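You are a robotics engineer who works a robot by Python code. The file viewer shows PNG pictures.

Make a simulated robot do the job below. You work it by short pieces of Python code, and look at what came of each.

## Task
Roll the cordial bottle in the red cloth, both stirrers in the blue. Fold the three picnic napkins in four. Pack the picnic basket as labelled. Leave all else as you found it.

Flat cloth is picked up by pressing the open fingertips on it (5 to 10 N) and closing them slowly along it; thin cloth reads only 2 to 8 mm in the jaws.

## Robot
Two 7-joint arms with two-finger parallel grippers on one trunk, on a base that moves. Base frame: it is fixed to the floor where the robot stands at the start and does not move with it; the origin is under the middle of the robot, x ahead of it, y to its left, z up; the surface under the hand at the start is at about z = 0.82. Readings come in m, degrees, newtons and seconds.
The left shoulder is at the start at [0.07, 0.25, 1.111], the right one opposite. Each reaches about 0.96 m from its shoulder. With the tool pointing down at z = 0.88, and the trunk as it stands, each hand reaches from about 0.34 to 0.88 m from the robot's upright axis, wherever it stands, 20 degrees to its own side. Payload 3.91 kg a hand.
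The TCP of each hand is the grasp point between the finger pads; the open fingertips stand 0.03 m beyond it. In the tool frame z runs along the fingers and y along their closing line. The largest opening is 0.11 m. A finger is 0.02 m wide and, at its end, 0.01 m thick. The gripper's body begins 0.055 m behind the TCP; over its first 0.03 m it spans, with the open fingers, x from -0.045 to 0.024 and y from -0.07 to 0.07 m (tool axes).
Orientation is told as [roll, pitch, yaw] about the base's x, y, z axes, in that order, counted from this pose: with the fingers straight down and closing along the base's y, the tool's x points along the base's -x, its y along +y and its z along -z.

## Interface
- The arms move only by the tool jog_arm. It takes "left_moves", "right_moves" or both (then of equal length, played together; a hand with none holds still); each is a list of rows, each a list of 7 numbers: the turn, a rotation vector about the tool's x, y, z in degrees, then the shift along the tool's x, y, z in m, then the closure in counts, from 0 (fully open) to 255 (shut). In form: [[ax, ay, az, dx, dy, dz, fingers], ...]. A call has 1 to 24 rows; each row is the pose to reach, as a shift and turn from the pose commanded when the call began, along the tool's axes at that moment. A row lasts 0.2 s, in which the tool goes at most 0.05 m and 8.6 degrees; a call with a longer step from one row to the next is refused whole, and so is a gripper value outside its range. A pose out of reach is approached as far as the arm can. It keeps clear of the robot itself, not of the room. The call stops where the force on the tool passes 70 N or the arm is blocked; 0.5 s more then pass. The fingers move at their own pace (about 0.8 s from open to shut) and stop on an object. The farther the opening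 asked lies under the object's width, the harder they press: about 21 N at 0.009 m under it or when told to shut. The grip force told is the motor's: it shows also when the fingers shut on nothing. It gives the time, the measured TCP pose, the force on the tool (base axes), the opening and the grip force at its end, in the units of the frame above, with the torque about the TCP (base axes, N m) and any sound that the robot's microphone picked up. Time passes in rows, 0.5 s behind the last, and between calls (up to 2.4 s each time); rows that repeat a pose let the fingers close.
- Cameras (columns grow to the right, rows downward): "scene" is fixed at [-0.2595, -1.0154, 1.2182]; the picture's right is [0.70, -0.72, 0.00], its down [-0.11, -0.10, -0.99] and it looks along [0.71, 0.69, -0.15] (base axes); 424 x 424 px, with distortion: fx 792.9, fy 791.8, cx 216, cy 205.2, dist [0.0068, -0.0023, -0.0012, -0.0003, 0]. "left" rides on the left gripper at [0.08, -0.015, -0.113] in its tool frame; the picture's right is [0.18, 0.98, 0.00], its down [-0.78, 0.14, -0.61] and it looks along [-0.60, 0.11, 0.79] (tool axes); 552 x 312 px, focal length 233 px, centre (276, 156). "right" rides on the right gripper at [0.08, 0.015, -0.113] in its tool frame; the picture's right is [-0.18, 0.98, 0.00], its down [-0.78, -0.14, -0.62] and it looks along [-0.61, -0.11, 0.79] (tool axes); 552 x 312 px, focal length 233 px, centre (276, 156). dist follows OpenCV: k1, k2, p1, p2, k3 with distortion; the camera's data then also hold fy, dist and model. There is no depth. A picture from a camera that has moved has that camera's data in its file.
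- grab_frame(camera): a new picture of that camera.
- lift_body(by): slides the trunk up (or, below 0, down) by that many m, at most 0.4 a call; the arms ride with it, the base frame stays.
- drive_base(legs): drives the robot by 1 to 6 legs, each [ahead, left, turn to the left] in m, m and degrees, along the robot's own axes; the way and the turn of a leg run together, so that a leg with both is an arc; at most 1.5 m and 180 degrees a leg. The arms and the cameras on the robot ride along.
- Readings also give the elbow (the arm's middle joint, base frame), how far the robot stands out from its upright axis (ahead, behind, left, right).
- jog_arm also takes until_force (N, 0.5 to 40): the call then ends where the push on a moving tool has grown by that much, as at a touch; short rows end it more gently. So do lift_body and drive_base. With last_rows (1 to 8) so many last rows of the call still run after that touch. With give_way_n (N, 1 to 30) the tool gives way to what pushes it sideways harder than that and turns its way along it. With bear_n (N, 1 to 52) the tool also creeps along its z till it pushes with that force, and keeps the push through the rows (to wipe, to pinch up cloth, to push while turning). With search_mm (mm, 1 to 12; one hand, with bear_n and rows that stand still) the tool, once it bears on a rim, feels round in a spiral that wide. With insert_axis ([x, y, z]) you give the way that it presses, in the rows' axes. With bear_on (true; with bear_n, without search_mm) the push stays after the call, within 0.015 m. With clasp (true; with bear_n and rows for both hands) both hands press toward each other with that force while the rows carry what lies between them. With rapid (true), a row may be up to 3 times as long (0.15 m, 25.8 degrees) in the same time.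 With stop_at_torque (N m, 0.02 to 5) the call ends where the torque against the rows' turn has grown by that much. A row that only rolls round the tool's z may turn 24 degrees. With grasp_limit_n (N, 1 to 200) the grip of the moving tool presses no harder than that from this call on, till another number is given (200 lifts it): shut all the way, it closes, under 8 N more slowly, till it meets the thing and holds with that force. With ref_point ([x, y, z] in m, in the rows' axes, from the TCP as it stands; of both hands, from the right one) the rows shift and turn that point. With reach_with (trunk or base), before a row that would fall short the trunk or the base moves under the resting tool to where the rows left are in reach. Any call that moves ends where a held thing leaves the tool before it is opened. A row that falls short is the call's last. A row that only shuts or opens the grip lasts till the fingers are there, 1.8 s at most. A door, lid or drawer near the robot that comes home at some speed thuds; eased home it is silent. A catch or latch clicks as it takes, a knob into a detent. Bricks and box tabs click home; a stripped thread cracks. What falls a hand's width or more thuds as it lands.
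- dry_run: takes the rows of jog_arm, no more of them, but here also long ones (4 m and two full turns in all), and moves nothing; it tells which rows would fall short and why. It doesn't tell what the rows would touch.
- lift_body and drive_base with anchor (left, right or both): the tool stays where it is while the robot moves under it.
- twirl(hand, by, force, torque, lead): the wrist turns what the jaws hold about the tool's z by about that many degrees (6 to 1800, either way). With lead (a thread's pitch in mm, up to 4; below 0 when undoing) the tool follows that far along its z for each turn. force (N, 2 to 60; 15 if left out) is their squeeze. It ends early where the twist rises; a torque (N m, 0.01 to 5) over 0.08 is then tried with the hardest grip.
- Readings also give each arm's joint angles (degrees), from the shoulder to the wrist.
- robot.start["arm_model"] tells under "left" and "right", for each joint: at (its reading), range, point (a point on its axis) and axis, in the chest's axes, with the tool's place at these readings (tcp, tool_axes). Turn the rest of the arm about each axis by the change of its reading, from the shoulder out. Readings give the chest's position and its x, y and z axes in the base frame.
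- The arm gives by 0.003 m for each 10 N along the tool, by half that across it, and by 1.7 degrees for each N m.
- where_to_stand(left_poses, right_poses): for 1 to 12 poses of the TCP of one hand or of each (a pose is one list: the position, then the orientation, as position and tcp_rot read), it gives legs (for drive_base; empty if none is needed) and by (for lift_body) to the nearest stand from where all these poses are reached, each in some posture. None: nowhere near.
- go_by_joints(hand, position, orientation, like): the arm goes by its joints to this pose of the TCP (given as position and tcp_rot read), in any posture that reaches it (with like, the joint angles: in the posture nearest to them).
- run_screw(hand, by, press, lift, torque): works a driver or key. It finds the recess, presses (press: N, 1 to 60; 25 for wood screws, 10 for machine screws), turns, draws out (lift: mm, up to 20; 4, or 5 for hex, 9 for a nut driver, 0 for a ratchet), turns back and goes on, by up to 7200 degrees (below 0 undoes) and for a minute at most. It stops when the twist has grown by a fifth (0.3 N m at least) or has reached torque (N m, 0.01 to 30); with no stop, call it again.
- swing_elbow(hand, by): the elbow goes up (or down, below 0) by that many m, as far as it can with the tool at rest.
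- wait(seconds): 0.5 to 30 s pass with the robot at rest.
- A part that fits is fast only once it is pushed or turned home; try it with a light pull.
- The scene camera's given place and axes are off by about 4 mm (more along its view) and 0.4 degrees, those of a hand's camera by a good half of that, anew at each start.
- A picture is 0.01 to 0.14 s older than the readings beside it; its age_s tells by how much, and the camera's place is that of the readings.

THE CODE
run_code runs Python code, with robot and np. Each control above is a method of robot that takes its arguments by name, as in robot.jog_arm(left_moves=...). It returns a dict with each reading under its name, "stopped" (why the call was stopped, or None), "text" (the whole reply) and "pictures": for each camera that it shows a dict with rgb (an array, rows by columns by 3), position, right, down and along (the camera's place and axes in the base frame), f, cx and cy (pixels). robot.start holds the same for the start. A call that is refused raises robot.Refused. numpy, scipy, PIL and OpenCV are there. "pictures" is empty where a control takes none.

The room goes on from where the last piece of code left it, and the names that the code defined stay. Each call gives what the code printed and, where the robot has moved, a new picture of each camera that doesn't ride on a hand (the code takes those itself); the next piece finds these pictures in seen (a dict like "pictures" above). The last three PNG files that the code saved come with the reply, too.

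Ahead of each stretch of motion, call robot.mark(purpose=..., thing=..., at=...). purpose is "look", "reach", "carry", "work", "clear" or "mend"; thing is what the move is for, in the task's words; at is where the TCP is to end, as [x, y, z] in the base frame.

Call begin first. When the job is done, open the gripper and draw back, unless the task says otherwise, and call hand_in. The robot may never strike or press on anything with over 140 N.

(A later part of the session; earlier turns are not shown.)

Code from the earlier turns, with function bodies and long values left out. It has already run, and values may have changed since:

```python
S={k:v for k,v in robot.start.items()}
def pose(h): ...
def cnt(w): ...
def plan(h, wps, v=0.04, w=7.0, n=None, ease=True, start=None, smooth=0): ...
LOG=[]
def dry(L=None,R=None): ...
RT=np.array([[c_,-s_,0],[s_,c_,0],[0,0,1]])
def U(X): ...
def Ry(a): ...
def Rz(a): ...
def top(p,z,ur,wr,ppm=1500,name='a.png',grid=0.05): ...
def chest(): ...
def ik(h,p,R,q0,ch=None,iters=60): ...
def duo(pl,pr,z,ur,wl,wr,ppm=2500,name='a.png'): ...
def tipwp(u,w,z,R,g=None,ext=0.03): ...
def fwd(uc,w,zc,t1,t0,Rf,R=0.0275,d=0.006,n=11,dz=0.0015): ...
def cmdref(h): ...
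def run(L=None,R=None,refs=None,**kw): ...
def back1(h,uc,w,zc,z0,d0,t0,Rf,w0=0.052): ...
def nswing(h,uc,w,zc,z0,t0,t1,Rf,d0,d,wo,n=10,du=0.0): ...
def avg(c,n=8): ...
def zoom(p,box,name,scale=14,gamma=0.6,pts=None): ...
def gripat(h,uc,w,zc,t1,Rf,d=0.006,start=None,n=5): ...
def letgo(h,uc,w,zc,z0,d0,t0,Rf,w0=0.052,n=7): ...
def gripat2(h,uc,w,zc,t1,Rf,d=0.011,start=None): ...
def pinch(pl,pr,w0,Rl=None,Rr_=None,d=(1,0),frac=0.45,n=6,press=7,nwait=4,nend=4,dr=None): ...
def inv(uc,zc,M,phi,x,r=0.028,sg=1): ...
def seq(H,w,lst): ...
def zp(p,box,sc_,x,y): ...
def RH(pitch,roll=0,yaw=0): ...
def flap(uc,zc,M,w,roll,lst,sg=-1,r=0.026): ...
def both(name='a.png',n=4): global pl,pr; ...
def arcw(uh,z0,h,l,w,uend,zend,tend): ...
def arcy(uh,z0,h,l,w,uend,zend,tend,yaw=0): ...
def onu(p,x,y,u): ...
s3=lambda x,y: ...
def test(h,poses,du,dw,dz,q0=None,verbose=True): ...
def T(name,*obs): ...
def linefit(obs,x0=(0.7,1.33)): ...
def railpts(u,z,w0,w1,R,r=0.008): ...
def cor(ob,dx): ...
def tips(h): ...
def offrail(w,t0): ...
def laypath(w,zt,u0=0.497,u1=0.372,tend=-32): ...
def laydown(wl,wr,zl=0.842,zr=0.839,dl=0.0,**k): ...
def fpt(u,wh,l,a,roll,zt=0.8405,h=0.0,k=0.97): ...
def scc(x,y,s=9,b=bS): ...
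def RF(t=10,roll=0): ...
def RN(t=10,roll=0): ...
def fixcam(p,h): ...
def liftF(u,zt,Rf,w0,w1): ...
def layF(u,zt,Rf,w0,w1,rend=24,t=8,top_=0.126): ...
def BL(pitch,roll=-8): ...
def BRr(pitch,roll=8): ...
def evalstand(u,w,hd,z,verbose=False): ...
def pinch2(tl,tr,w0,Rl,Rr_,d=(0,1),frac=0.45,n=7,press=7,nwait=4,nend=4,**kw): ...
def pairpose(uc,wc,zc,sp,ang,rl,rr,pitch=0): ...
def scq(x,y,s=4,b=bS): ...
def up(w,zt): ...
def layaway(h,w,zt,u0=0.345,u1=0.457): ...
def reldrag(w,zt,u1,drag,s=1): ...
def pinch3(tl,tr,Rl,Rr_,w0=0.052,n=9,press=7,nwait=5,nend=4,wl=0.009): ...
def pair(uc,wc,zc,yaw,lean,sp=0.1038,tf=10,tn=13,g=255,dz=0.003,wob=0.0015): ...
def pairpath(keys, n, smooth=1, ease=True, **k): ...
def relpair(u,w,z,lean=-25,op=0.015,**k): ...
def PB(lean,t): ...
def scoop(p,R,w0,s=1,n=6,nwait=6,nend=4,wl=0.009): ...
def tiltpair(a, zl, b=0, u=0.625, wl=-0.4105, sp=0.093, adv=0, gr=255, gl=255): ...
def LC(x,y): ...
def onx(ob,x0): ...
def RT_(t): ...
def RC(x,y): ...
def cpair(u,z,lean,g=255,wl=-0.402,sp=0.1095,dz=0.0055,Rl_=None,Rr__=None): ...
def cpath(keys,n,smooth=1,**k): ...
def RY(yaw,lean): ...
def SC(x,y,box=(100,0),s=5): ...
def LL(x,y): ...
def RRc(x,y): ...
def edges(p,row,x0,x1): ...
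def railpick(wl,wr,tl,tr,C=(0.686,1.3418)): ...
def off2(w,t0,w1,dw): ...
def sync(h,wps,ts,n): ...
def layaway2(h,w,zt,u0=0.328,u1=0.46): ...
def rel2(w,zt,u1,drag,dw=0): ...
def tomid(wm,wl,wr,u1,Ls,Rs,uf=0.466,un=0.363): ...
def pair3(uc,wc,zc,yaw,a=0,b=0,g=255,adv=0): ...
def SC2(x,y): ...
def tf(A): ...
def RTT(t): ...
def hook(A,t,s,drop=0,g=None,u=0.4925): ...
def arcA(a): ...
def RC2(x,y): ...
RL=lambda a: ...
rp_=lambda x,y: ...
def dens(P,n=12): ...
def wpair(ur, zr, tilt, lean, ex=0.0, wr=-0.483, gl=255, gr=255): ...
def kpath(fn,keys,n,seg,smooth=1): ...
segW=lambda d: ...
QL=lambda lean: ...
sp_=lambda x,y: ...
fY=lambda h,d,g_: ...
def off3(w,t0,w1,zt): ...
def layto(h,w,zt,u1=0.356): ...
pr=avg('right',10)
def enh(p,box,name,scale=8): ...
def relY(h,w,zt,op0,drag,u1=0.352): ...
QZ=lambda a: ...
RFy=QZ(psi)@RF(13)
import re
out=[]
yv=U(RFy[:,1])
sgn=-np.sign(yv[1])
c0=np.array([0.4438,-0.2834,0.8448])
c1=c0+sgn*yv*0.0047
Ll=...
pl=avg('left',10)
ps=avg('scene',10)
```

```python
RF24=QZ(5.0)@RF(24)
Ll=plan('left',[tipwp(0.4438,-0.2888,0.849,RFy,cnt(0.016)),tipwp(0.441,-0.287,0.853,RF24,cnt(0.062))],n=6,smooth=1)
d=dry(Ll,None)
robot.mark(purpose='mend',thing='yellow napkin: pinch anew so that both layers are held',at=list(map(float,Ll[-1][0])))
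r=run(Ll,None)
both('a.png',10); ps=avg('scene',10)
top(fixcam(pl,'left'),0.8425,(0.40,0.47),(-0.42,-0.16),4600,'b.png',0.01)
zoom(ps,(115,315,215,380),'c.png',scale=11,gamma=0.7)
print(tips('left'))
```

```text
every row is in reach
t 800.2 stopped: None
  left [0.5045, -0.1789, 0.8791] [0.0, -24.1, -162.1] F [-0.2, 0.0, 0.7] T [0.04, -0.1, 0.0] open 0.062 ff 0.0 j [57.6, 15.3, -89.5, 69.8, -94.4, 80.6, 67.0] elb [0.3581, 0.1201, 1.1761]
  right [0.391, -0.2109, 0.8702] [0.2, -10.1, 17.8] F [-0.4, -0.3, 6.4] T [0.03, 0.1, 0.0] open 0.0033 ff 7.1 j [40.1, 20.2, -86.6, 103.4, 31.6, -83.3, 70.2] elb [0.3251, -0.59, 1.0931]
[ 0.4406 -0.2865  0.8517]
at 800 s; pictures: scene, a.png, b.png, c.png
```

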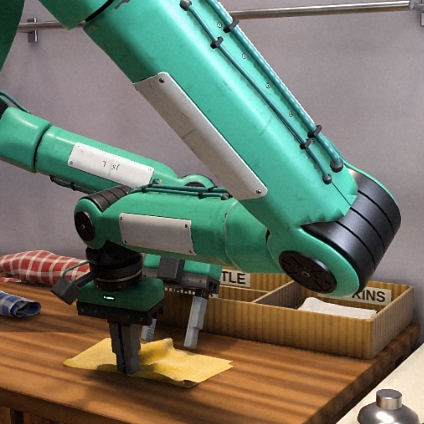

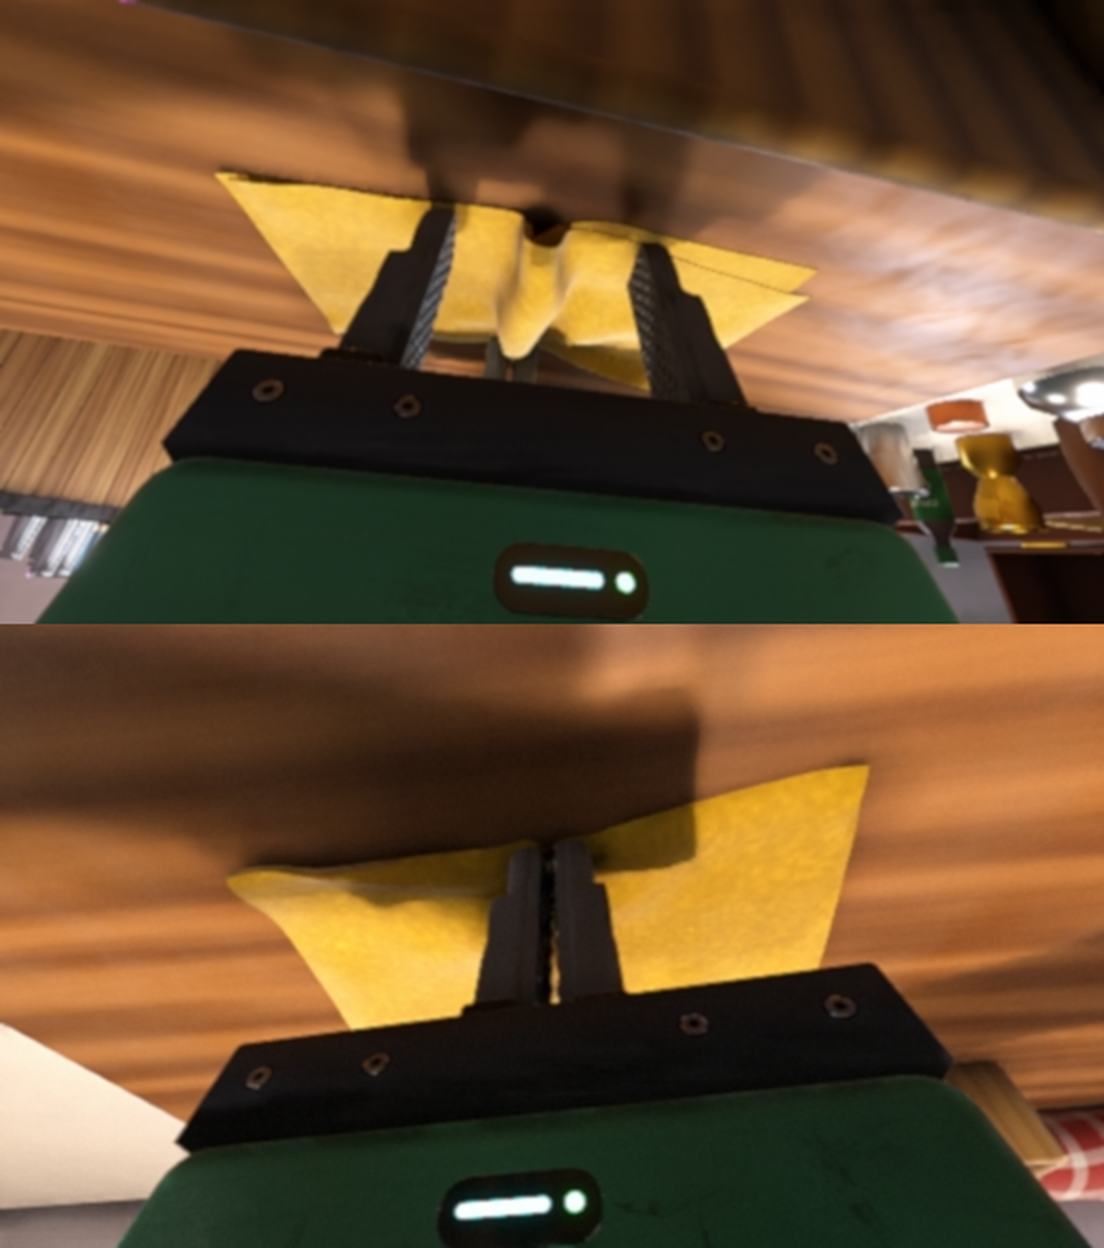

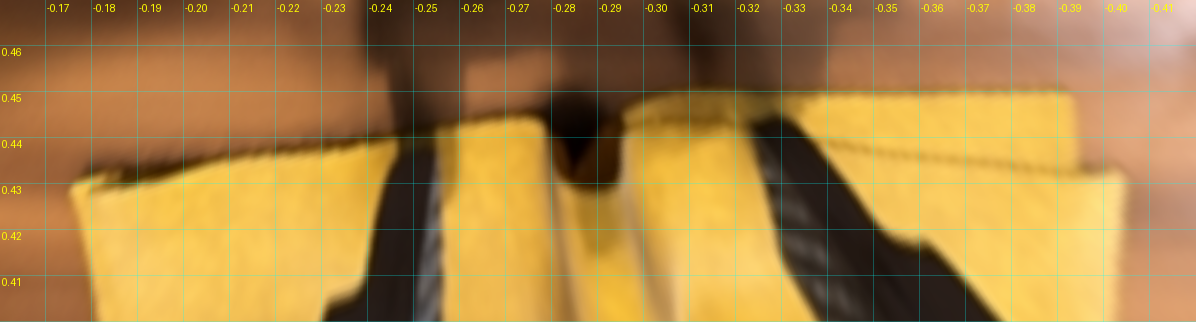

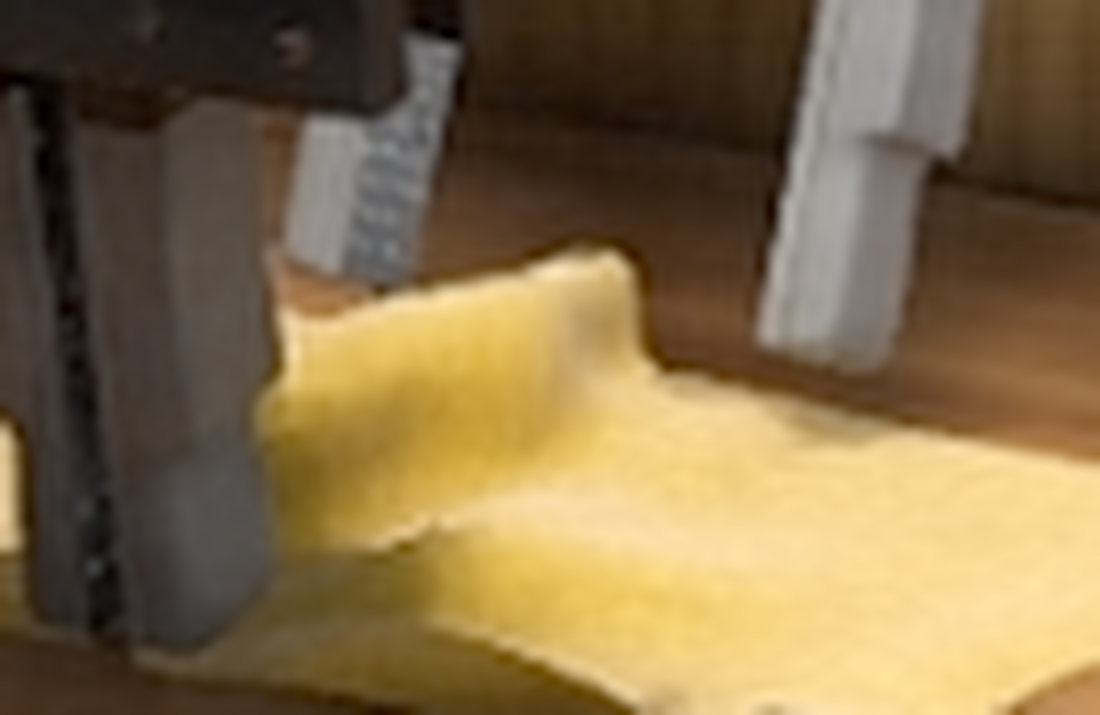

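```python
RF24=QZ(7.0)@RF(24); w0_=0.062
c=np.array([0.4352,-0.2865,0.8468])
robot.mark(purpose='work',thing='yellow napkin: pinch up the second fold',at=list(map(float,tipwp(*c,RF24)[0])))
r=run([tipwp(0.437,-0.2865,0.850,RF24,cnt(w0_)),tipwp(c[0],c[1],0.8478,RF24,cnt(w0_)),tipwp(*c,RF24,cnt(w0_))],None,quiet=True)
print(S['left_contact_force'],tips('left'))
ops=[w0_]*5+list(np.linspace(w0_,0.0095,11)[1:])+[0]*4
r=run([tipwp(c[0]+0.004*(w0_-o)/w0_,c[1],c[2],RF24,cnt(o)) for o in ops],None,bear_n=7)
both('a.png',10); ps=avg('scene',10)
zoom(pl,(235,95,315,190),'b.png',scale=10,gamma=0.5)
zoom(ps,(115,305,215,380),'c.png',scale=11,gamma=0.7)
print(tips('left'),tips('right'))
```

```text
[-0.3, 0.4, 1.4] [ 0.4352 -0.2858  0.8472]
t 811.8 stopped: None
  left [0.5024, -0.1803, 0.8742] [0.3, -24.0, -160.4] F [-2.4, 1.1, 10.4] T [-0.01, 0.04, 0.02] open 0.004 ff 5.8 j [57.0, 15.4, -89.3, 69.8, -94.6, 79.5, 68.4] elb [0.3551, 0.121, 1.1731]
  right [0.3909, -0.2109, 0.8702] [0.2, -10.2, 17.8] F [0.6, 0.0, 5.3] T [0.06, 0.09, 0.0] open 0.0033 ff 7.5 j [40.1, 20.2, -86.6, 103.3, 31.5, -83.2, 70.2] elb [0.3251, -0.59, 1.0931]
[ 0.4384 -0.288   0.8468] [ 0.3403 -0.2911  0.8407]
at 812 s; pictures: scene, a.png, b.png, c.png
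```

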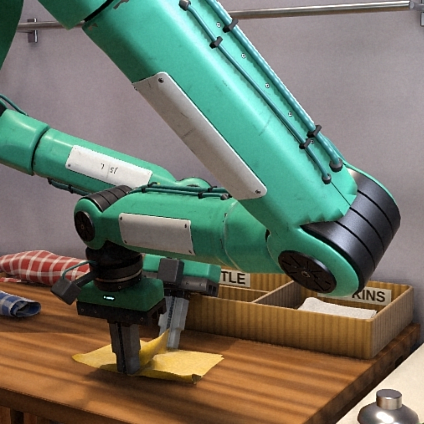

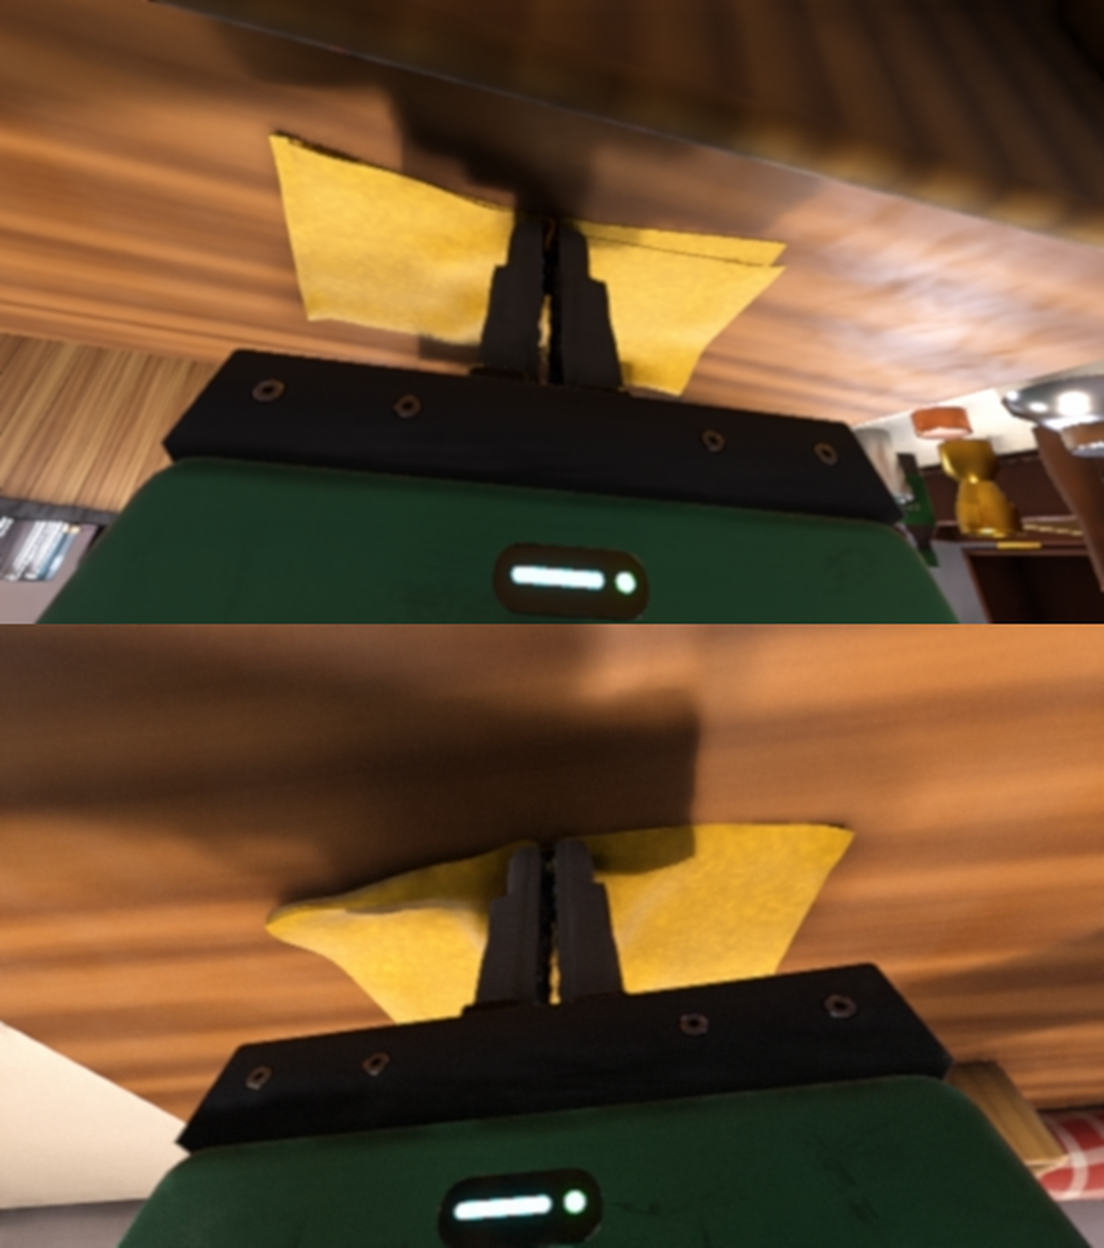

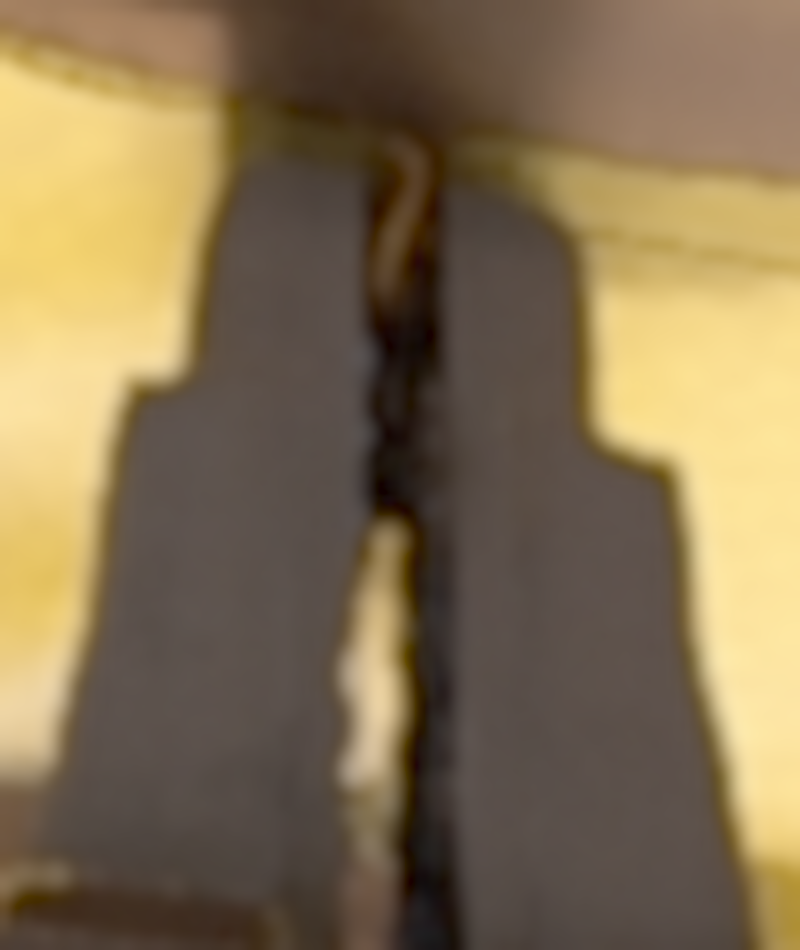

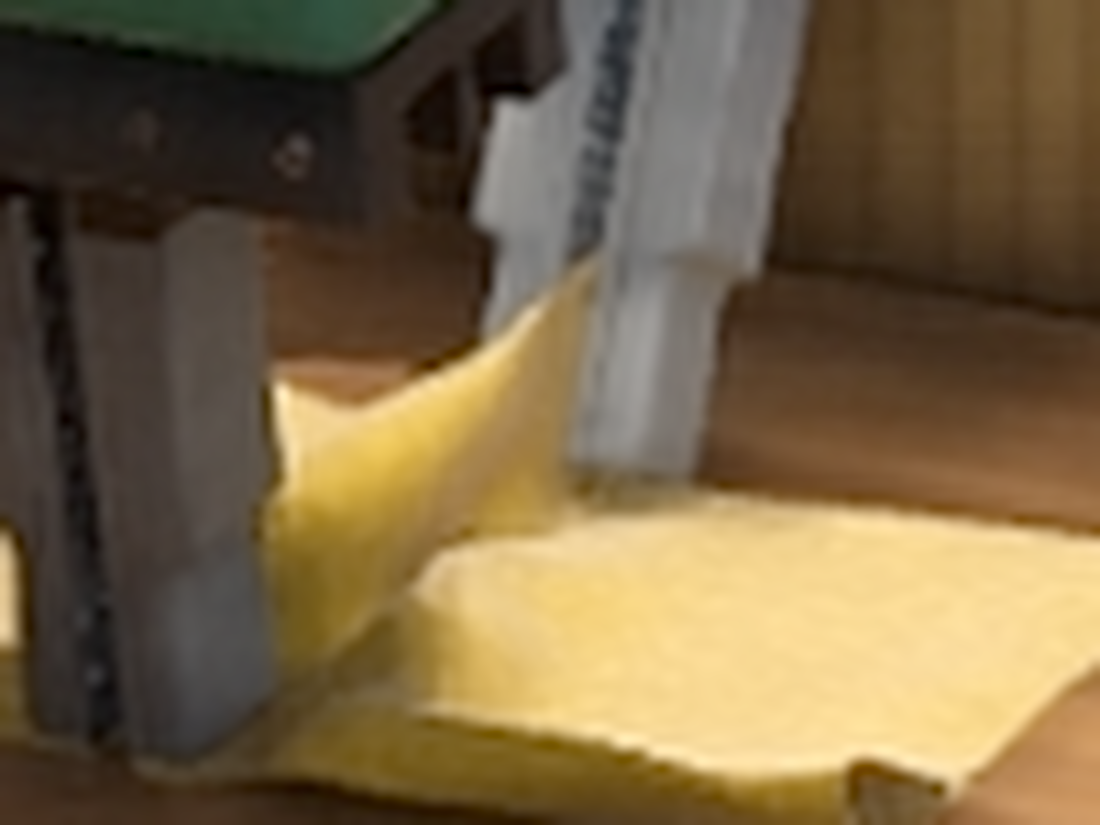

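```python
tL0=np.array([0.4384,-0.288,0.8468]); tR0=np.array([0.3403,-0.2911,0.8437]); RL0=RT.T@pose('left')[1]; RR0=RT.T@pose('right')[1]
def ypair(u,w,z,yaw,pit,lean=0,ex=0,gl=255,gr=255):
    # (u,w,z): the left tips; pit levels the ridge; yaw turns the pair; lean about the table's w; ex lets the right end fall forward
    A=Rz(yaw)@Rz(2)@Ry(pit)@Rz(-2); d=A@(tR0-tL0); a=np.radians(ex); d=d+np.array([0.02*np.sin(a),0,-0.02*(1-np.cos(a))]); Q=Ry(lean)
    return tipwp(u,w,z,RT@Q@A@RL0,gl),tipwp(u+d[0],w+d[1],z+d[2]-0.003,RT@Q@A@RR0,gr)
segY=lambda d: np.maximum(np.linalg.norm(d[:,:3],axis=1)/0.035,np.hypot(d[:,3],d[:,4])/7)
kA=[(*tL0,0,0,0,0),(0.438,-0.288,0.885,0,3,0,0),(0.44,-0.292,0.955,3,9,0,0),(0.462,-0.325,0.985,35,9,0,0),(0.48,-0.375,0.985,68,9,0,0),(0.487,-0.403,0.965,87,9,0,0)]
kB=[kA[-1],(0.50,-0.403,0.945,87,9,1,0),(0.535,-0.403,0.934,87,9,2,0),(0.58,-0.403,0.927,87,9,3,5),(0.622,-0.403,0.914,87,9,0,20),(0.652,-0.403,0.895,87,9,-4,38),(0.662,-0.403,0.881,87,9,-6,48),(0.705,-0.403,0.881,87,9,-14,48)]
LA,RA=kpath(ypair,kA,24,segY); LB,RB=kpath(ypair,kB,16,segY)
for zc in(1.385,1.275):
    ch=(chest()[0]*np.array([1,1,0])+np.array([0,0,zc]),chest()[1])
    for h,Q in(('left',LA+LB),('right',RA+RB)):
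        q=S[h+'_joint angles']
        for i,(p,R_,g_) in enumerate(Q):
            q,e,a,el=ik(h,p,R_,q,ch,iters=20)
            if i in(8,15,23,28,33,36,39): print(zc,h,i,U(p+0.03*R_[:,2]).round(3),round(e,4),round(a,1),q.round(0),el.round(2))
d=dry(LA,RA); d=dry(LA[3::4]+LB,RA[3::4]+RB)
```

```text
1.385 left 8 [ 0.453 -0.311  0.972] 0.0 0.0 [ 69.  20. -92.  77. -74.  76.  88.] [0.41 0.07 1.25]
1.385 left 15 [ 0.472 -0.354  0.985] 0.0 0.0 [ 67.  23. -90.  85. -82.  60. 123.] [0.4  0.09 1.24]
1.385 left 23 [ 0.487 -0.403  0.965] 0.0 0.0 [  44.   15.  -62.   89. -123.   67.  160.] [0.32 0.05 1.11]
1.385 left 28 [ 0.551 -0.403  0.932] 0.0 0.0 [  42.    8.  -51.   71. -123.   70.  144.] [0.32 0.   1.1 ]
1.385 left 33 [ 0.631 -0.403  0.908] 0.0 0.0 [  52.    5.  -59.   50. -112.   59.  132.] [ 0.36 -0.03  1.15]
1.385 left 36 [ 0.672 -0.403  0.883] 0.0 0.0 [  55.    1.  -65.   38. -106.   49.  123.] [ 0.37 -0.06  1.17]
1.385 left 39 [ 0.705 -0.403  0.881] 0.0 0.0 [  58.   -2.  -69.   29. -100.   42.  115.] [ 0.37 -0.08  1.18]
1.385 right 8 [ 0.363 -0.349  0.982] 0.0 0.0 [ 70.  28. -97. 113.  67. -81.  53.] [ 0.27 -0.71  1.26]
1.385 right 15 [ 0.418 -0.435  0.994] 0.0 0.0 [ 74.  37. -96. 107.  73. -77.   5.] [ 0.24 -0.76  1.29]
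1.385 right 23 [ 0.485 -0.5    0.974] 0.0 0.0 [ 72.  38. -93.  93.  76. -76. -44.] [ 0.24 -0.76  1.28]
1.385 right 28 [ 0.55  -0.5    0.941] 0.0 0.0 [ 70.  28. -91.  73.  78. -77. -54.] [ 0.27 -0.71  1.26]
1.385 right 33 [ 0.638 -0.5    0.915] 0.0 0.0 [ 68.  16. -87.  48.  77. -73. -68.] [ 0.31 -0.64  1.24]
1.385 right 36 [ 0.685 -0.5    0.886] 0.0 0.0 [ 66.   8. -84.  32.  74. -64. -76.] [ 0.32 -0.58  1.23]
1.385 right 39 [ 0.718 -0.5    0.884] 0.0 0.0 [ 66.   4. -80.  23.  71. -58. -80.] [ 0.32 -0.55  1.22]
1.275 left 8 [ 0.453 -0.311  0.972] 0.0 0.0 [ 81.  23. -95.  85. -64.  78.  94.] [0.42 0.08 1.22]
1.275 left 15 [ 0.472 -0.354  0.985] 0.0 0.0 [ 82.  25. -94.  91. -72.  60. 128.] [0.42 0.1  1.22]
1.275 left 23 [ 0.487 -0.403  0.965] 0.0 2.1 [  67.   22.  -80.   96. -107.   61.  172.] [0.4  0.08 1.13]
1.275 left 28 [ 0.551 -0.403  0.932] 0.0 0.0 [  49.   10.  -51.   81. -119.   78.  153.] [0.35 0.01 1.03]
1.275 left 33 [ 0.631 -0.403  0.908] 0.0 0.0 [  55.    8.  -54.   63. -115.   70.  142.] [ 0.37 -0.01  1.06]
1.275 left 36 [ 0.672 -0.403  0.883] 0.0 0.0 [  58.    7.  -59.   55. -113.   61.  135.] [ 0.38 -0.02  1.07]
1.275 left 39 [ 0.705 -0.403  0.881] 0.0 0.0 [  61.    6.  -65.   50. -111.   53.  132.] [ 0.39 -0.02  1.09]
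1.275 right 8 [ 0.363 -0.349  0.982] 0.0 0.0 [ 87.  28. -99. 119.  82. -81.  56.] [ 0.29 -0.71  1.25]
1.275 right 15 [ 0.418 -0.435  0.994] 0.0 0.0 [ 89.  38. -98. 112.  86. -81.   7.] [ 0.25 -0.77  1.27]
1.275 right 23 [ 0.485 -0.5    0.974] 0.0 0.0 [ 86.  40. -96.  99.  87. -81. -41.] [ 0.24 -0.78  1.25]
1.275 right 28 [ 0.55  -0.5    0.941] 0.0 0.0 [ 82.  32. -95.  81.  88. -81. -51.] [ 0.28 -0.73  1.23]
1.275 right 33 [ 0.638 -0.5    0.915] 0.0 0.0 [ 79.  21. -92.  59.  85. -78. -62.] [ 0.31 -0.67  1.2 ]
1.275 right 36 [ 0.685 -0.5    0.886] 0.0 0.0 [ 76.  16. -89.  49.  80. -72. -67.] [ 0.32 -0.64  1.18]
1.275 right 39 [ 0.718 -0.5    0.884] 0.0 0.0 [ 74.  14. -86.  44.  75. -67. -69.] [ 0.32 -0.62  1.17]
every row is in reach
every row is in reach
at 812 s; pictures: scene
```

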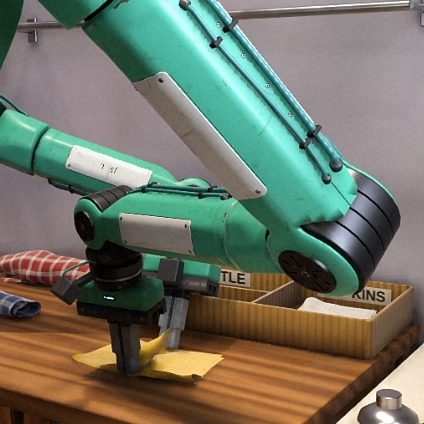

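```python
LA,RA=kpath(ypair,kA,30,segY)
robot.mark(purpose='carry',thing='yellow napkin, folded in four, to the NAPKINS compartment',at=list(map(float,LA[-1][0])))
r=run(LA,RA)
both('a.png',6); ps=avg('scene',6)
zoom(ps,(200,200,380,370),'c.png',scale=6,gamma=0.8)
print(tips('left'),tips('right'))
```

```text
t 819.1 stopped: None
  left [0.5586, -0.27, 0.9894] [-0.6, -32.7, -73.0] F [-0.1, -0.2, 0.5] T [0.11, -0.04, -0.05] open 0.0036 ff 5.2 j [56.5, 20.1, -79.8, 90.1, -114.6, 55.6, 168.2] elb [0.346, 0.1521, 1.1761]
  right [0.5842, -0.3819, 1.0018] [0.7, -1.4, 105.0] F [0.1, -0.2, 0.4] T [0.05, 0.04, -0.02] open 0.0033 ff 6.6 j [63.4, 37.4, -80.8, 93.7, 69.9, -83.5, -45.3] elb [0.382, -0.694, 1.2399]
[ 0.4865 -0.4024  0.9642] [ 0.4856 -0.5003  0.9718]
at 819 s; pictures: scene, a.png, c.png
```

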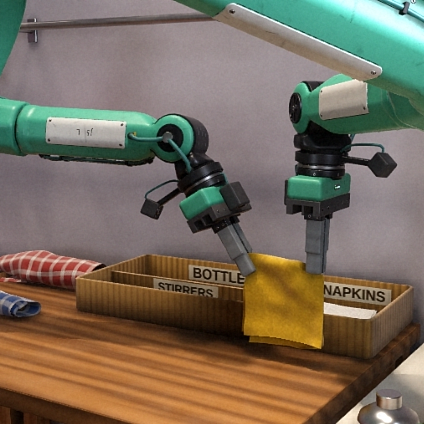

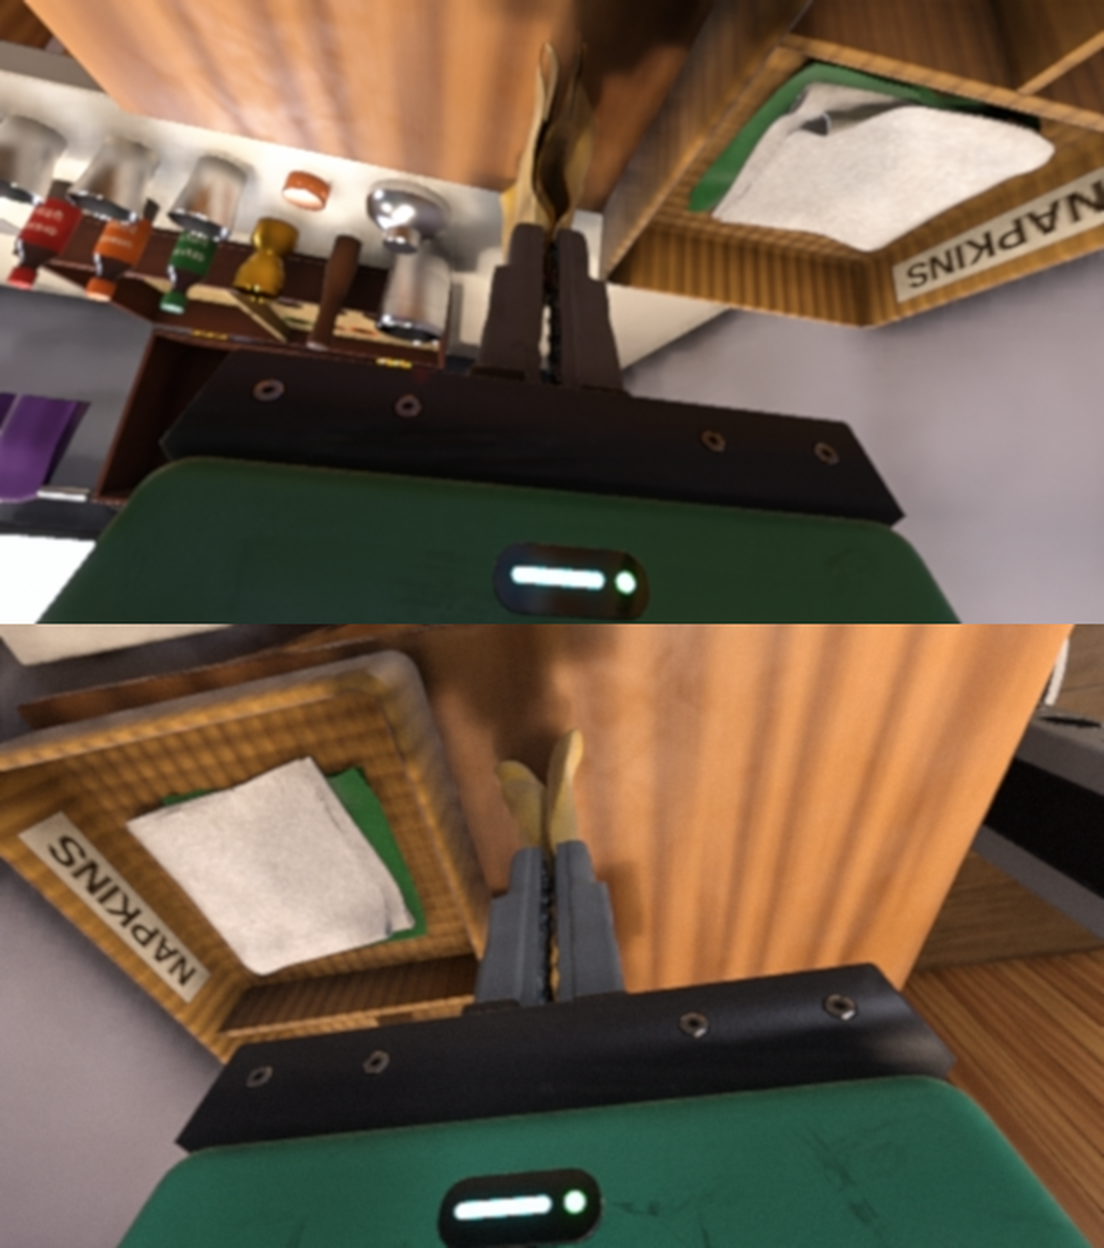

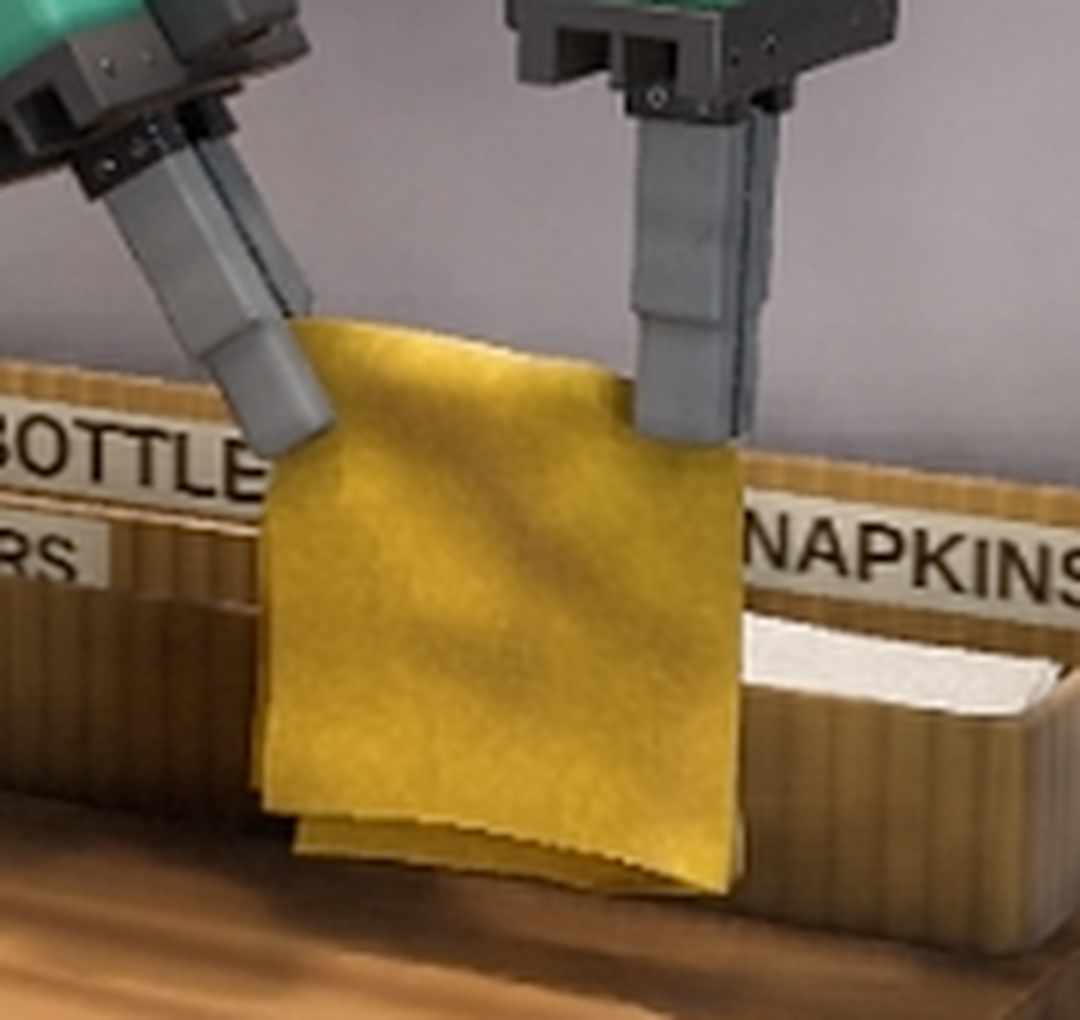

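```python
kB=[kA[-1],(0.503,-0.403,0.943,87,9,1,0),(0.535,-0.403,0.933,87,9,2,0),(0.58,-0.403,0.927,87,9,3,4),(0.627,-0.403,0.915,87,9,0,14),(0.662,-0.403,0.896,87,9,-4,28),(0.674,-0.403,0.880,87,9,-6,36)]
LB,RB=kpath(ypair,kB,24,segY)
d=dry(LB,RB)
if 'every row is in reach' in d['text']:
    robot.mark(purpose='carry',thing='yellow napkin into the NAPKINS compartment',at=list(map(float,LB[-1][0])))
    r=run(LB,RB)
    both('a.png'); ps=avg('scene',4)
    zoom(ps,(260,230,424,370),'c.png',scale=6,gamma=0.9)
    print(tips('left'),tips('right'))
```

```text
every row is in reach
t 825.3 stopped: None
  left [0.7402, -0.2292, 0.9052] [6.7, -32.9, -76.9] F [-0.4, 0.0, 0.1] T [0.05, -0.07, -0.03] open 0.0036 ff 4.9 j [58.2, 2.1, -72.3, 37.1, -97.3, 47.8, 123.1] elb [0.3769, 0.0302, 1.18]
  right [0.7748, -0.34, 0.9144] [-4.9, -0.6, 104.7] F [0.1, -0.2, 0.5] T [0.05, 0.05, -0.01] open 0.0033 ff 7.1 j [65.1, 7.8, -78.5, 31.7, 69.4, -68.1, -76.0] elb [0.4349, -0.497, 1.2209]
[ 0.6753 -0.4025  0.8802] [ 0.6836 -0.5016  0.8845]
at 825 s; pictures: scene, a.png, c.png
```

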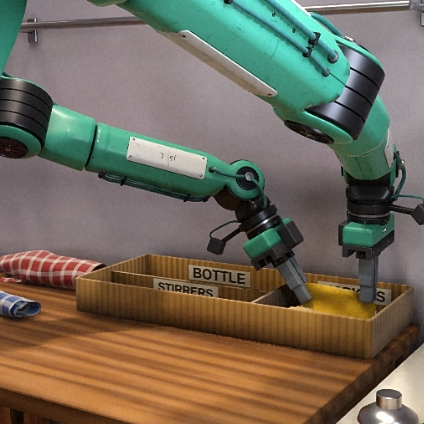

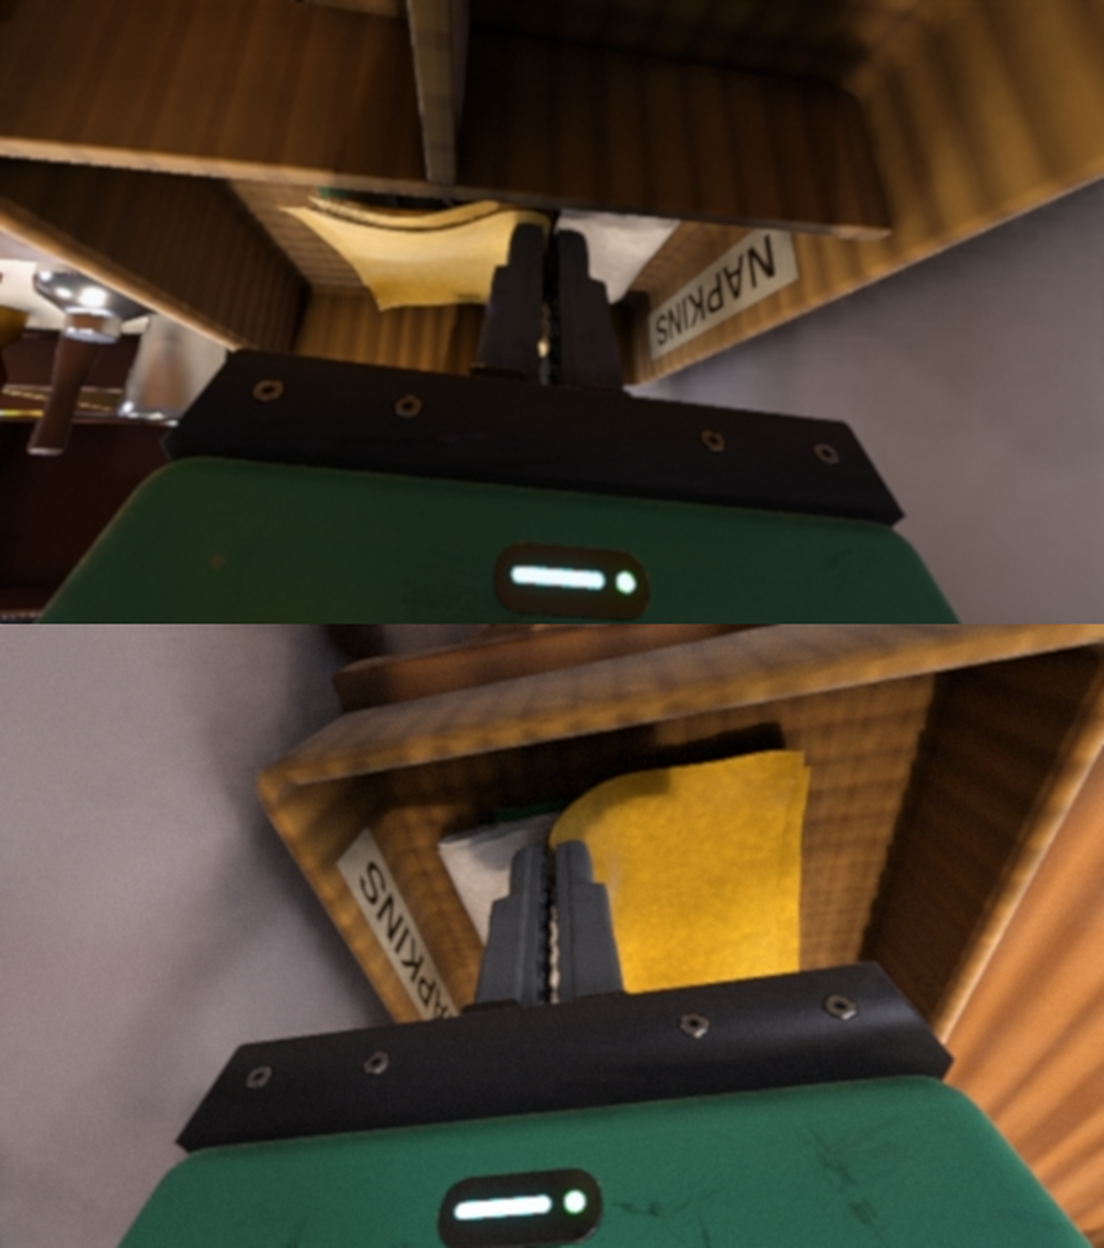

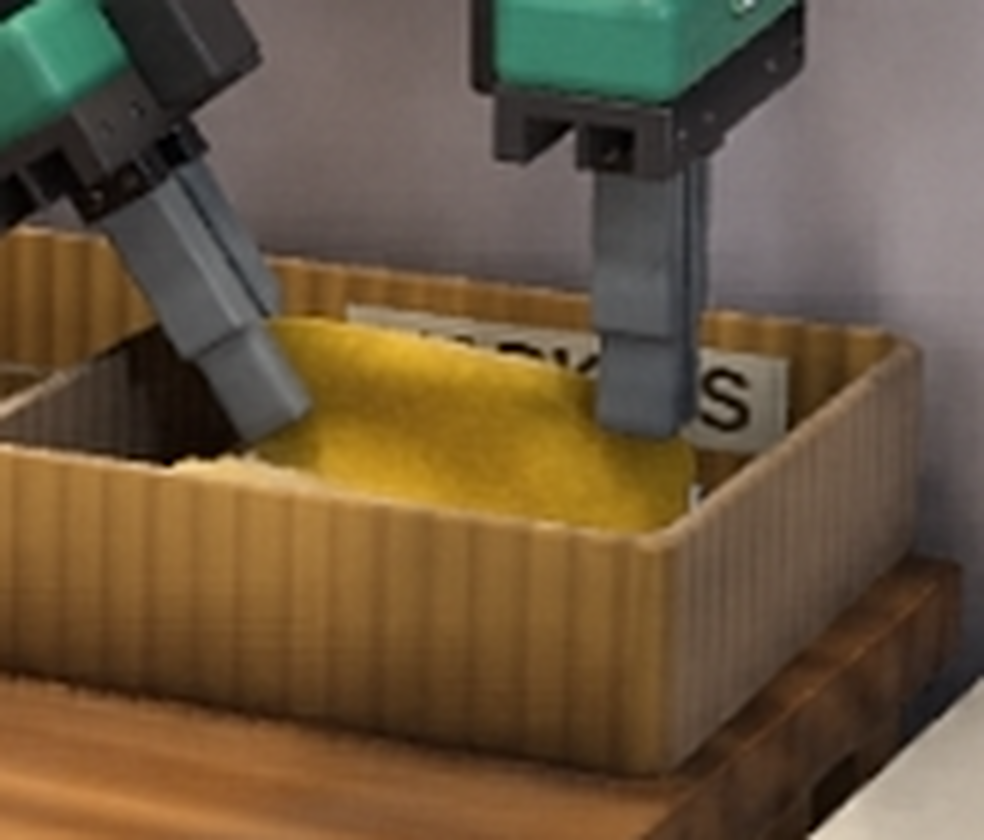

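```python
RLy=RT@Rz(89)@Ry(9)@Rz(-2)@RL0; RRy=RT@Rz(89)@Ry(9)@Rz(-2)@RR0
lk=[(0.677,-0.403,0.879,-7,0),(0.680,-0.403,0.878,-8,0),(0.682,-0.403,0.877,-9,0),(0.687,-0.403,0.877,-10,0.013),(0.692,-0.403,0.878,-11,0.019),(0.699,-0.403,0.879,-12.5,0.019),(0.706,-0.403,0.881,-14,0.019),(0.711,-0.403,0.884,-14,0.019),(0.713,-0.401,0.890,-14,0.019),(0.712,-0.396,0.901,-14,0.019),(0.708,-0.388,0.917,-14,0.019),(0.70,-0.38,0.935,-14,0.019),(0.694,-0.376,0.945,-14,0.019)]
rk=[(0.688,-0.501,0.881,-7,0),(0.693,-0.501,0.876,-8,0),(0.696,-0.501,0.873,-9,0),(0.701,-0.501,0.872,-10,0.013),(0.705,-0.501,0.871,-11,0.019),(0.709,-0.501,0.871,-12.5,0.019),(0.713,-0.501,0.872,-14,0.019),(0.716,-0.501,0.875,-15,0.019),(0.716,-0.501,0.883,-15,0.019),(0.714,-0.502,0.897,-15,0.019),(0.709,-0.504,0.915,-15,0.019),(0.70,-0.507,0.935,-15,0.019),(0.694,-0.509,0.945,-15,0.019)]
Ll=[tipwp(u,w,z,QL(l)@RLy,cnt(o)) for u,w,z,l,o in lk]; Rr=[tipwp(u,w,z,QL(l)@RRy,cnt(o)) for u,w,z,l,o in rk]
d=dry(Ll,Rr)
if 'every row is in reach' in d['text']:
    robot.mark(purpose='clear',thing='yellow napkin',at=list(map(float,Ll[-1][0])))
    r=run(Ll,Rr)
    both('a.png',8); ps=avg('scene',4)
    zoom(ps,(260,230,424,370),'c.png',scale=6,gamma=0.9)
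    duo(fixcam(pl,'left'),fixcam(pr,'right'),0.865,(0.56,0.77),(-0.56,-0.35),(-0.56,-0.35),2500,'b.png')
    print(tips('left'),tips('right'))
```

```text
every row is in reach
t 829.1 stopped: None
  left [0.7481, -0.1993, 0.9693] [16.2, -33.3, -82.0] F [-0.3, 0.0, -0.1] T [0.04, -0.05, -0.04] open 0.0191 ff 0.1 j [60.9, 12.0, -75.0, 55.0, -104.4, 45.6, 133.8] elb [0.377, 0.0991, 1.197]
  right [0.7815, -0.3455, 0.9749] [-14.5, -0.9, 105.2] F [0.3, -0.4, 0.6] T [0.06, 0.09, 0.01] open 0.0185 ff 0.1 j [68.1, 18.5, -81.5, 52.7, 67.0, -64.6, -64.8] elb [0.4362, -0.5711, 1.2432]
[ 0.693  -0.3753  0.9452] [ 0.6939 -0.5081  0.9459]
at 829 s; pictures: scene, a.png, c.png, b.png
```

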